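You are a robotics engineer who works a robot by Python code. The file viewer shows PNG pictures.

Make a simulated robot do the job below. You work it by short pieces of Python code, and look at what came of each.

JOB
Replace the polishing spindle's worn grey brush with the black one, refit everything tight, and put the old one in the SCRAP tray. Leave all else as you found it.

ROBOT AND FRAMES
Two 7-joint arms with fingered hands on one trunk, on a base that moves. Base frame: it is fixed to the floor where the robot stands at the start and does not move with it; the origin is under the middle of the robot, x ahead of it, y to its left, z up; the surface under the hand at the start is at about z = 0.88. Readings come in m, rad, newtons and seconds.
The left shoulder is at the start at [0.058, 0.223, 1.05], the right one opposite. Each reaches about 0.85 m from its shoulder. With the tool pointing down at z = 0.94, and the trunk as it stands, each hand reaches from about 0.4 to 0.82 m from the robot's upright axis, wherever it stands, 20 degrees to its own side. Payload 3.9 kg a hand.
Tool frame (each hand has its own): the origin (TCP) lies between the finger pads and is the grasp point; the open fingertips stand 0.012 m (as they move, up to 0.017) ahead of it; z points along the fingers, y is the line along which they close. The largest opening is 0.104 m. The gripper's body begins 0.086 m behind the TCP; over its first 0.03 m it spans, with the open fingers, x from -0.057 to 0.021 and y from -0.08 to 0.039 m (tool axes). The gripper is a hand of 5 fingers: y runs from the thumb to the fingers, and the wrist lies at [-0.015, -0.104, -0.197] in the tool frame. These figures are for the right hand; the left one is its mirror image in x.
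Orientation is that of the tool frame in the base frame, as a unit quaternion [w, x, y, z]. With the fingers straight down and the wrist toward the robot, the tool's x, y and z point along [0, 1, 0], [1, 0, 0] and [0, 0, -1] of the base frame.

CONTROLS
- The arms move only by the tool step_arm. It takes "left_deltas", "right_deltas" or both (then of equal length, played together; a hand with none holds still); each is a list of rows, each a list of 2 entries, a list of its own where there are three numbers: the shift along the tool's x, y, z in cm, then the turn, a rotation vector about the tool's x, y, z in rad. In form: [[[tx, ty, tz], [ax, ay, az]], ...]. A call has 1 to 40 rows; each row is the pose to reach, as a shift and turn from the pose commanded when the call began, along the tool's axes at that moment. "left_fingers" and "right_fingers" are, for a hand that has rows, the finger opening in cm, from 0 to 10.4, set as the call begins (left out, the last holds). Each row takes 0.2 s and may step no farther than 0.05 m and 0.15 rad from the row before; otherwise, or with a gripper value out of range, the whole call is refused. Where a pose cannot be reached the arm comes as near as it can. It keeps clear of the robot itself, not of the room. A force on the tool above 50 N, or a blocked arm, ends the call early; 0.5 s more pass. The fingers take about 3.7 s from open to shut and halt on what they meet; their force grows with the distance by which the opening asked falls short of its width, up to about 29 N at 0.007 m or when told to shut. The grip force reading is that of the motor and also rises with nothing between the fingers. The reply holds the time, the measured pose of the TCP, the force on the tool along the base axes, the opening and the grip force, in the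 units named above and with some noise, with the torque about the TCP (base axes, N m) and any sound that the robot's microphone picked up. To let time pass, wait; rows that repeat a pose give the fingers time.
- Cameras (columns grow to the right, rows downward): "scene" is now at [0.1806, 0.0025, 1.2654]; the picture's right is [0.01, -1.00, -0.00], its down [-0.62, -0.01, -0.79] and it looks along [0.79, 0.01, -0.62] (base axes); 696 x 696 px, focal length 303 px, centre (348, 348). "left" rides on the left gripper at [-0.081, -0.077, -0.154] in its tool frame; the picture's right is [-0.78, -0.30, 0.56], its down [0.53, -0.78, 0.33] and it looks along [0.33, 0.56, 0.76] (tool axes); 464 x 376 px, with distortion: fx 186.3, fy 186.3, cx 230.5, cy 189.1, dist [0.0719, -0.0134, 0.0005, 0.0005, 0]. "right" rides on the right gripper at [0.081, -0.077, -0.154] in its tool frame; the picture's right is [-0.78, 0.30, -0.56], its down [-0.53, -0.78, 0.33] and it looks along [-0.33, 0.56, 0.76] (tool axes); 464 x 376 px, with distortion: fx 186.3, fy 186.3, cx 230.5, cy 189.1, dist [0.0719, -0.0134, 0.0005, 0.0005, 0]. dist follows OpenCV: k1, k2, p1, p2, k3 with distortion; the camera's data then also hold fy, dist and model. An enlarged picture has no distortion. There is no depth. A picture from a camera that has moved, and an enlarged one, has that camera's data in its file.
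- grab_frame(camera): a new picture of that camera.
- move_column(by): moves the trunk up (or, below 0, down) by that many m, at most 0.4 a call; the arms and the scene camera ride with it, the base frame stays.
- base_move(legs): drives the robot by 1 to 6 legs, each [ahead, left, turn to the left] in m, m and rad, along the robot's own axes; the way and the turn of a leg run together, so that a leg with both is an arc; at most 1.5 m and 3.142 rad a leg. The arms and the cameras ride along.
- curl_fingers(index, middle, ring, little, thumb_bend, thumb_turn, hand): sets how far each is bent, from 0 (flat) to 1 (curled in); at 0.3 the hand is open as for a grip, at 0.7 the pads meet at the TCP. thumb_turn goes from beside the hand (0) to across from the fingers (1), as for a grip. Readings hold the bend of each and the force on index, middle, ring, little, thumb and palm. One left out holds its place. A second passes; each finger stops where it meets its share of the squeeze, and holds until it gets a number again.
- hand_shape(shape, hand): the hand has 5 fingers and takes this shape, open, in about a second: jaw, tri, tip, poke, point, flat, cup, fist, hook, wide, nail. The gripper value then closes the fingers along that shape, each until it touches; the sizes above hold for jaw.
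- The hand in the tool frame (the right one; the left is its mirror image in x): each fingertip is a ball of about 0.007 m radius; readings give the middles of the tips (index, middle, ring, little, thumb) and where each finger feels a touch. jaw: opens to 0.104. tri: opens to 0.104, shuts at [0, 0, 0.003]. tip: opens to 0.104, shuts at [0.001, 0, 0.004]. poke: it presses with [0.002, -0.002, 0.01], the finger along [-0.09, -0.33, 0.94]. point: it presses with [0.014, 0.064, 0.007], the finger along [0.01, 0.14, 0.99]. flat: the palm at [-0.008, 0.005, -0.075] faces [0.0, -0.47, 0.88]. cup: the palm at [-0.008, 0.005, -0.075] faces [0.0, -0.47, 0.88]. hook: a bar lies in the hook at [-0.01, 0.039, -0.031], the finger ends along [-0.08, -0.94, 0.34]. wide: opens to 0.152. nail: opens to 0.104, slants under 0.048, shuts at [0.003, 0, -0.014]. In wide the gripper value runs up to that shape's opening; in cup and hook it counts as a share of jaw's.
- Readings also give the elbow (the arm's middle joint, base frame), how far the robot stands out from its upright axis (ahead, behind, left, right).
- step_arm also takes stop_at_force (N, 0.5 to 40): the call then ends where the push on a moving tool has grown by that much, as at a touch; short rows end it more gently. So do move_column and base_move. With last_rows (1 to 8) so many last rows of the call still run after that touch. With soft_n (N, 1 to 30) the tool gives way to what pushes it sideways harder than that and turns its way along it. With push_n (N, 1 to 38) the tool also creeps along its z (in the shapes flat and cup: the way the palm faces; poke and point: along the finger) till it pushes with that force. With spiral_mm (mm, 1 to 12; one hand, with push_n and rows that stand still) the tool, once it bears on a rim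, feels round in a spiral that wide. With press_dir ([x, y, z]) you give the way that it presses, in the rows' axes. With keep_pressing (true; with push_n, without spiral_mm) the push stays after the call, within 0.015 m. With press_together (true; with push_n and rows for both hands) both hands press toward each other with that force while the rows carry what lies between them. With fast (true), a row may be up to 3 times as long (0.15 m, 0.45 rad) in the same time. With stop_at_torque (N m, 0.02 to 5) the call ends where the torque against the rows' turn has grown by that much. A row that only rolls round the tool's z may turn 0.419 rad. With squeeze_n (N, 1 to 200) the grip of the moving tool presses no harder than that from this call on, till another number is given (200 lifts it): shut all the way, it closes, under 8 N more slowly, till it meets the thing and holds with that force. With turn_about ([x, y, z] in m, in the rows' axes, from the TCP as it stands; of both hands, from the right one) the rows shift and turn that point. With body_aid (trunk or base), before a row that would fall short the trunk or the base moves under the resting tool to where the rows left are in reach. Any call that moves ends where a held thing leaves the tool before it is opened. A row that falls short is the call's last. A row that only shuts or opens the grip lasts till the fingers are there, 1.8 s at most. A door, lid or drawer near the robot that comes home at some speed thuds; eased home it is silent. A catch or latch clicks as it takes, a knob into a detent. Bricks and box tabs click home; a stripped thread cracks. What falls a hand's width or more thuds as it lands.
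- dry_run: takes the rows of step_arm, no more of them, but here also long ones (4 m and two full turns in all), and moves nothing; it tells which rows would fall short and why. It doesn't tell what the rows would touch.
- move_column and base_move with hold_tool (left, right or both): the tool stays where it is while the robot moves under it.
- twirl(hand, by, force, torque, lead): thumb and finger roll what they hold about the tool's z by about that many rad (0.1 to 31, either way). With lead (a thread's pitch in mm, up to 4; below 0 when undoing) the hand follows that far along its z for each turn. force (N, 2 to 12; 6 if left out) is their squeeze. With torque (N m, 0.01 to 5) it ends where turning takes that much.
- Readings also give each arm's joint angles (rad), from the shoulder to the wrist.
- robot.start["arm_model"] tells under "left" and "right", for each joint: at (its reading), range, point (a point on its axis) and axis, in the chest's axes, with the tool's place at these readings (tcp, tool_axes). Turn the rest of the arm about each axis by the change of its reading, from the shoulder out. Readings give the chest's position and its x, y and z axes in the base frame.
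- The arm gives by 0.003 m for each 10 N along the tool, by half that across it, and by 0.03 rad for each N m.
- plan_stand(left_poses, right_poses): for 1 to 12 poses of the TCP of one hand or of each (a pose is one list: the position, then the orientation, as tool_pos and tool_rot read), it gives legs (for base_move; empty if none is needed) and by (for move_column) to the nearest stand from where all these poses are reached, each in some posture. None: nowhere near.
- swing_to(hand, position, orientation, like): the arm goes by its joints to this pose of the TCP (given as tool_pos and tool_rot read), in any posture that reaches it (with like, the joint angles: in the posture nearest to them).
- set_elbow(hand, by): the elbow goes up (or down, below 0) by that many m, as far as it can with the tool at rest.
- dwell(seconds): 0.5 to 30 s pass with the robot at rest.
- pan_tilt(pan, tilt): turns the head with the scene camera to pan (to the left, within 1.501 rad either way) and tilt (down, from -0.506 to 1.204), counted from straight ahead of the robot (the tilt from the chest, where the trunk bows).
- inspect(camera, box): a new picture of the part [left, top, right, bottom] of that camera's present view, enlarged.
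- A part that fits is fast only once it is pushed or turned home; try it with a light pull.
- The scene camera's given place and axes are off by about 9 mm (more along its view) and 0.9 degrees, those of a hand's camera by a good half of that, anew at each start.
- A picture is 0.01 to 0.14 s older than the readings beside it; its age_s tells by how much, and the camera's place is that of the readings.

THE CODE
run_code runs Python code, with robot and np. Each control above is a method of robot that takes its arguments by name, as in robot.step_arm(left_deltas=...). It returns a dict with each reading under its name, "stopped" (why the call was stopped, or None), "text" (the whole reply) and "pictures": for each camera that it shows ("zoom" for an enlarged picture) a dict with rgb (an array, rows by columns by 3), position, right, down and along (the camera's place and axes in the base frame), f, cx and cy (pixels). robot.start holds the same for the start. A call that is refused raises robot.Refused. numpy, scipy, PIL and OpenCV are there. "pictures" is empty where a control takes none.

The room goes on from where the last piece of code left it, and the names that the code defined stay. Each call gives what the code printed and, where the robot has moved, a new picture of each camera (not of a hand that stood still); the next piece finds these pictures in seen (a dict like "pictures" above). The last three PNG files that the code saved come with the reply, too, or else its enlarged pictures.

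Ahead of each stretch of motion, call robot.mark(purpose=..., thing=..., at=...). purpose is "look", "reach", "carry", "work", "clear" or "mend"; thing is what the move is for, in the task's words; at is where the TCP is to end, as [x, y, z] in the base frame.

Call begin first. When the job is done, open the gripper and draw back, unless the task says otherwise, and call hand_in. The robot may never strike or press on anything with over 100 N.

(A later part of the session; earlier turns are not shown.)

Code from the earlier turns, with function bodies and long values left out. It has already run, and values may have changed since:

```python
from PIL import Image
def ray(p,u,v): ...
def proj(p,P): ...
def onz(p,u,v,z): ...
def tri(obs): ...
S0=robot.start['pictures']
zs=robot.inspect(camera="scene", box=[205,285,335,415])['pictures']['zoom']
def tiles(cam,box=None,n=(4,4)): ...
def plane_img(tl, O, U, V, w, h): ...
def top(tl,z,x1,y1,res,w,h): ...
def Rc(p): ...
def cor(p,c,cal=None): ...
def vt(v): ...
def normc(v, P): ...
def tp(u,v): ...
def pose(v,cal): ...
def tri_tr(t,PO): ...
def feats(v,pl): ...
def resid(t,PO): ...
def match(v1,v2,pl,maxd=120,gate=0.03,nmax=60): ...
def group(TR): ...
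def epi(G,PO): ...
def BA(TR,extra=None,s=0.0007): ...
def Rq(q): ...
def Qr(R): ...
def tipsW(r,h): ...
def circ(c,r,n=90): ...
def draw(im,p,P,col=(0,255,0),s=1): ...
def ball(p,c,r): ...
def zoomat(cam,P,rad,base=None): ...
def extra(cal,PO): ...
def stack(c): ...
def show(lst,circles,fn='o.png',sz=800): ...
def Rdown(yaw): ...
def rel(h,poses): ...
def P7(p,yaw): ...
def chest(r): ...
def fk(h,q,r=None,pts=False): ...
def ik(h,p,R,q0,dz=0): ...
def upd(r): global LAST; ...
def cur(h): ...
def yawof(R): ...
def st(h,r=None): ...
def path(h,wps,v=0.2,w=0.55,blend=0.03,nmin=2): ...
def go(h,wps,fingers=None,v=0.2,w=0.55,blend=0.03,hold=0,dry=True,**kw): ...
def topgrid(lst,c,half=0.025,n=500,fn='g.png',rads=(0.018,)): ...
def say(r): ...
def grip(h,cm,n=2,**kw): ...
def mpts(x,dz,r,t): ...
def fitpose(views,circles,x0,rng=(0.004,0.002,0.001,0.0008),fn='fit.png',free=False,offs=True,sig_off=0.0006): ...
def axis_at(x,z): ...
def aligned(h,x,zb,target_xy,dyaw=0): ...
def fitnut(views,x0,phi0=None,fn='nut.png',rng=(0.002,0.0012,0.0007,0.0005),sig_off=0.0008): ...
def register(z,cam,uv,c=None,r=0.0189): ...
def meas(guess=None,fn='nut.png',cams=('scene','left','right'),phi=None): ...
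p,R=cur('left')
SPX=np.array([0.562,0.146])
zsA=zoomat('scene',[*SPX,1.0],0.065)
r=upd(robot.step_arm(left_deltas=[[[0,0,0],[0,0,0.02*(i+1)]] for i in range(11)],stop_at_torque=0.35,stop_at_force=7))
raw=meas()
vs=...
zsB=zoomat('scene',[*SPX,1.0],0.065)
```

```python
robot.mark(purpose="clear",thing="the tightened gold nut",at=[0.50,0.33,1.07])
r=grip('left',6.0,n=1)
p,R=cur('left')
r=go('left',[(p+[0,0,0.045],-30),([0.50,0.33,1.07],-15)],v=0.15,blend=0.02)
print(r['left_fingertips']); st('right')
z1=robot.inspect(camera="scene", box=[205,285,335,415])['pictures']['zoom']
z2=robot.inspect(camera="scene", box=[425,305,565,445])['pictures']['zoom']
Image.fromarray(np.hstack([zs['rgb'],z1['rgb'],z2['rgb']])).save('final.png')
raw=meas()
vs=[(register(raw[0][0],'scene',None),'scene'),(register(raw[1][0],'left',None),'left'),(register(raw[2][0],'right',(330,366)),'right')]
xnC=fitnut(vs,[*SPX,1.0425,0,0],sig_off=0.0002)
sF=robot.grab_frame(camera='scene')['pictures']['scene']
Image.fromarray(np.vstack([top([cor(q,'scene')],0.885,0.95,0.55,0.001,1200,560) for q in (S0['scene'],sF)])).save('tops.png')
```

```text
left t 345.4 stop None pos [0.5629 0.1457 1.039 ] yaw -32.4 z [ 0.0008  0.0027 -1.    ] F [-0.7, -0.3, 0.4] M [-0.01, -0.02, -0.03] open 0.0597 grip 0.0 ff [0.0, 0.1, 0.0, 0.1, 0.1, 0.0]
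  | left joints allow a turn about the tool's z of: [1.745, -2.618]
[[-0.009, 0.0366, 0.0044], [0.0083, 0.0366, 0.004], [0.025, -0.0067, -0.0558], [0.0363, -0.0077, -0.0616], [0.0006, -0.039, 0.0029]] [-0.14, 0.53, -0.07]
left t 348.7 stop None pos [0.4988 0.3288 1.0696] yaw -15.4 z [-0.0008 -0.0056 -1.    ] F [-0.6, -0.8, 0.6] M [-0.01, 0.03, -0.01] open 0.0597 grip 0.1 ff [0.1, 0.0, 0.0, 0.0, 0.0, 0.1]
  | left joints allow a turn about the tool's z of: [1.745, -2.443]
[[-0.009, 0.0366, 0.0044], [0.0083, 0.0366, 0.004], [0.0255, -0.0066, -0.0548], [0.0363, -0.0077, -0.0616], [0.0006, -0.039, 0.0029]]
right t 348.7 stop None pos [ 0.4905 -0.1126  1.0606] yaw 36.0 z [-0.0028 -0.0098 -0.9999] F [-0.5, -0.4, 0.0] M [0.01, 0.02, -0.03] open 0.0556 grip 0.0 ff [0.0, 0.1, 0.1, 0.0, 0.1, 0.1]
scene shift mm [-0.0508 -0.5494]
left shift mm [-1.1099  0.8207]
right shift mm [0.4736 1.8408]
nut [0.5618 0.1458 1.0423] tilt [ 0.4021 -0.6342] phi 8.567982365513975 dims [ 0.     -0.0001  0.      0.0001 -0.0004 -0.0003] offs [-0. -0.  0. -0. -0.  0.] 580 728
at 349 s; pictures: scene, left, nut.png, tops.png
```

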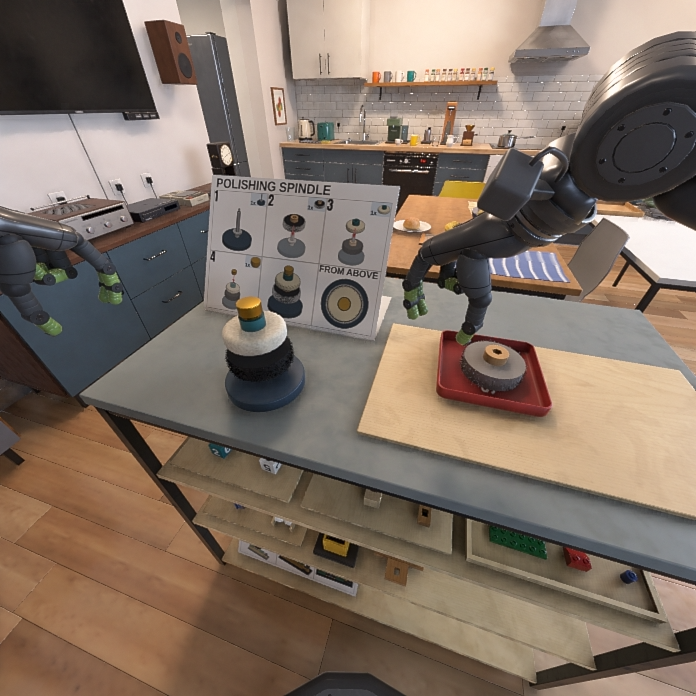

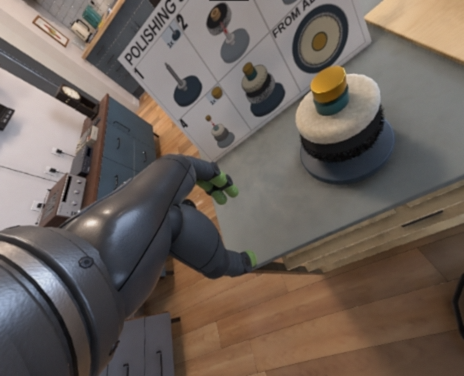

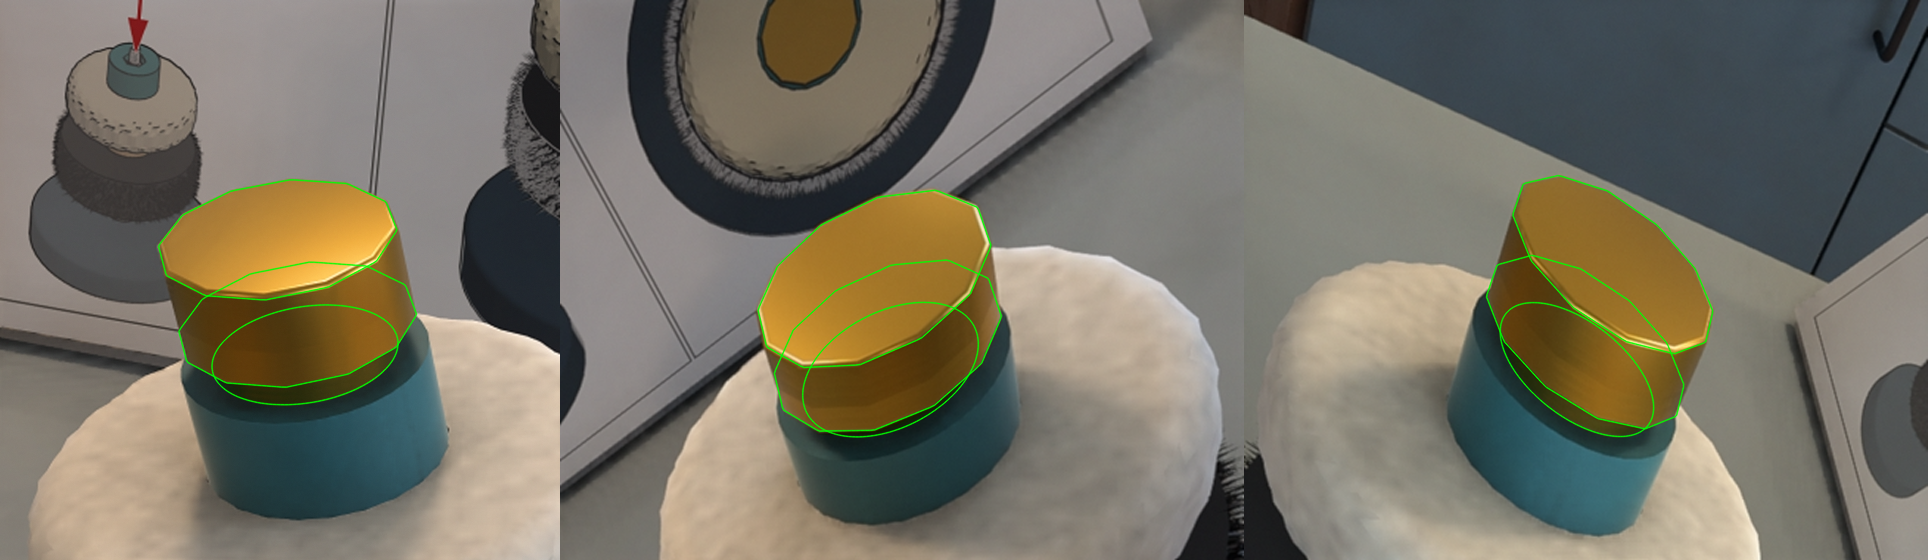

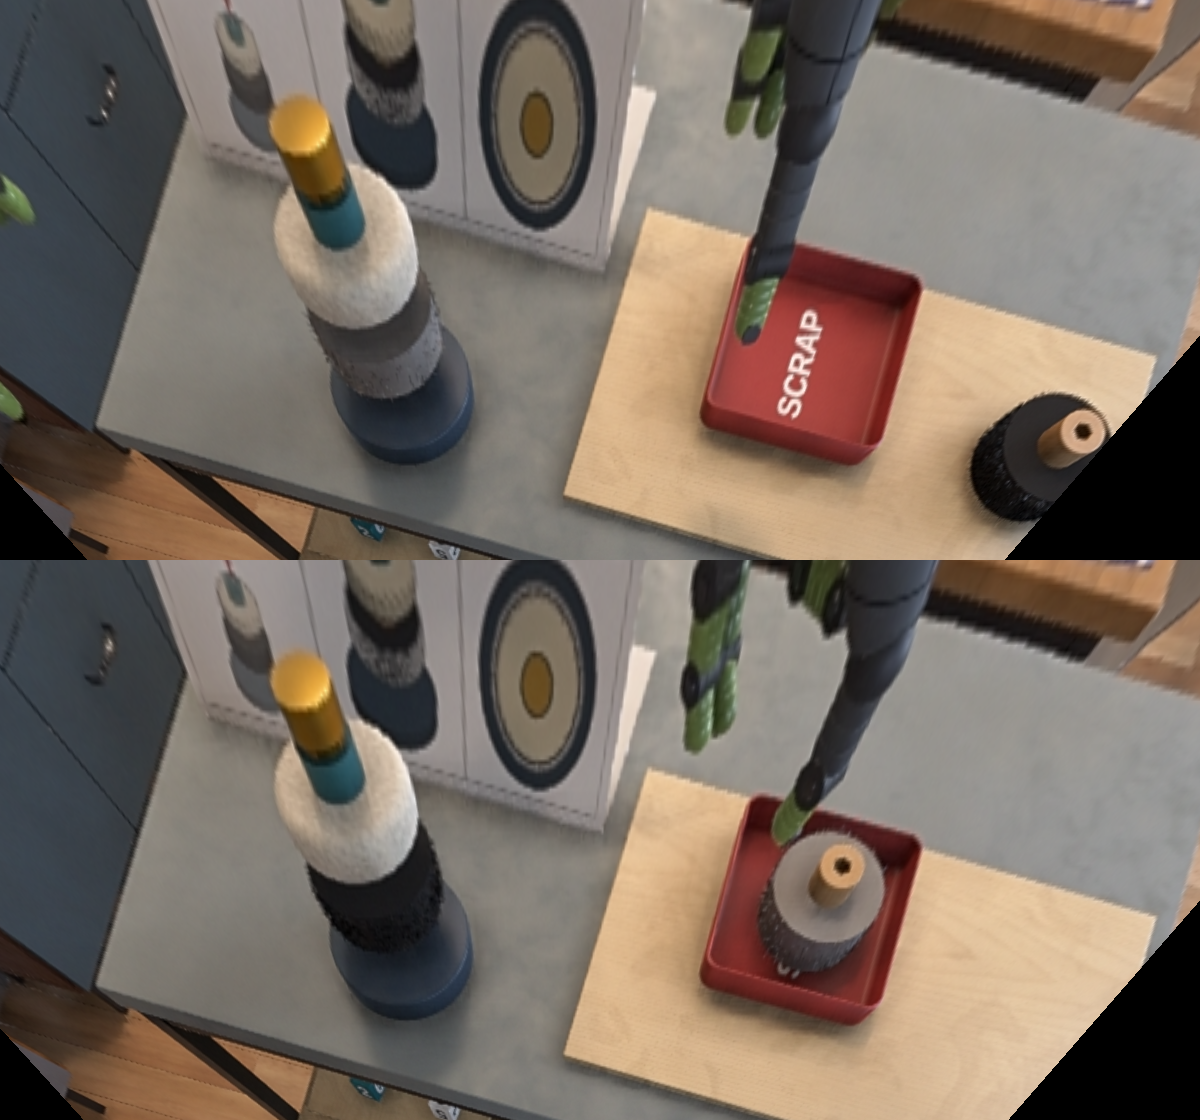

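Request:
hand_in()

```text
Handed in.
```

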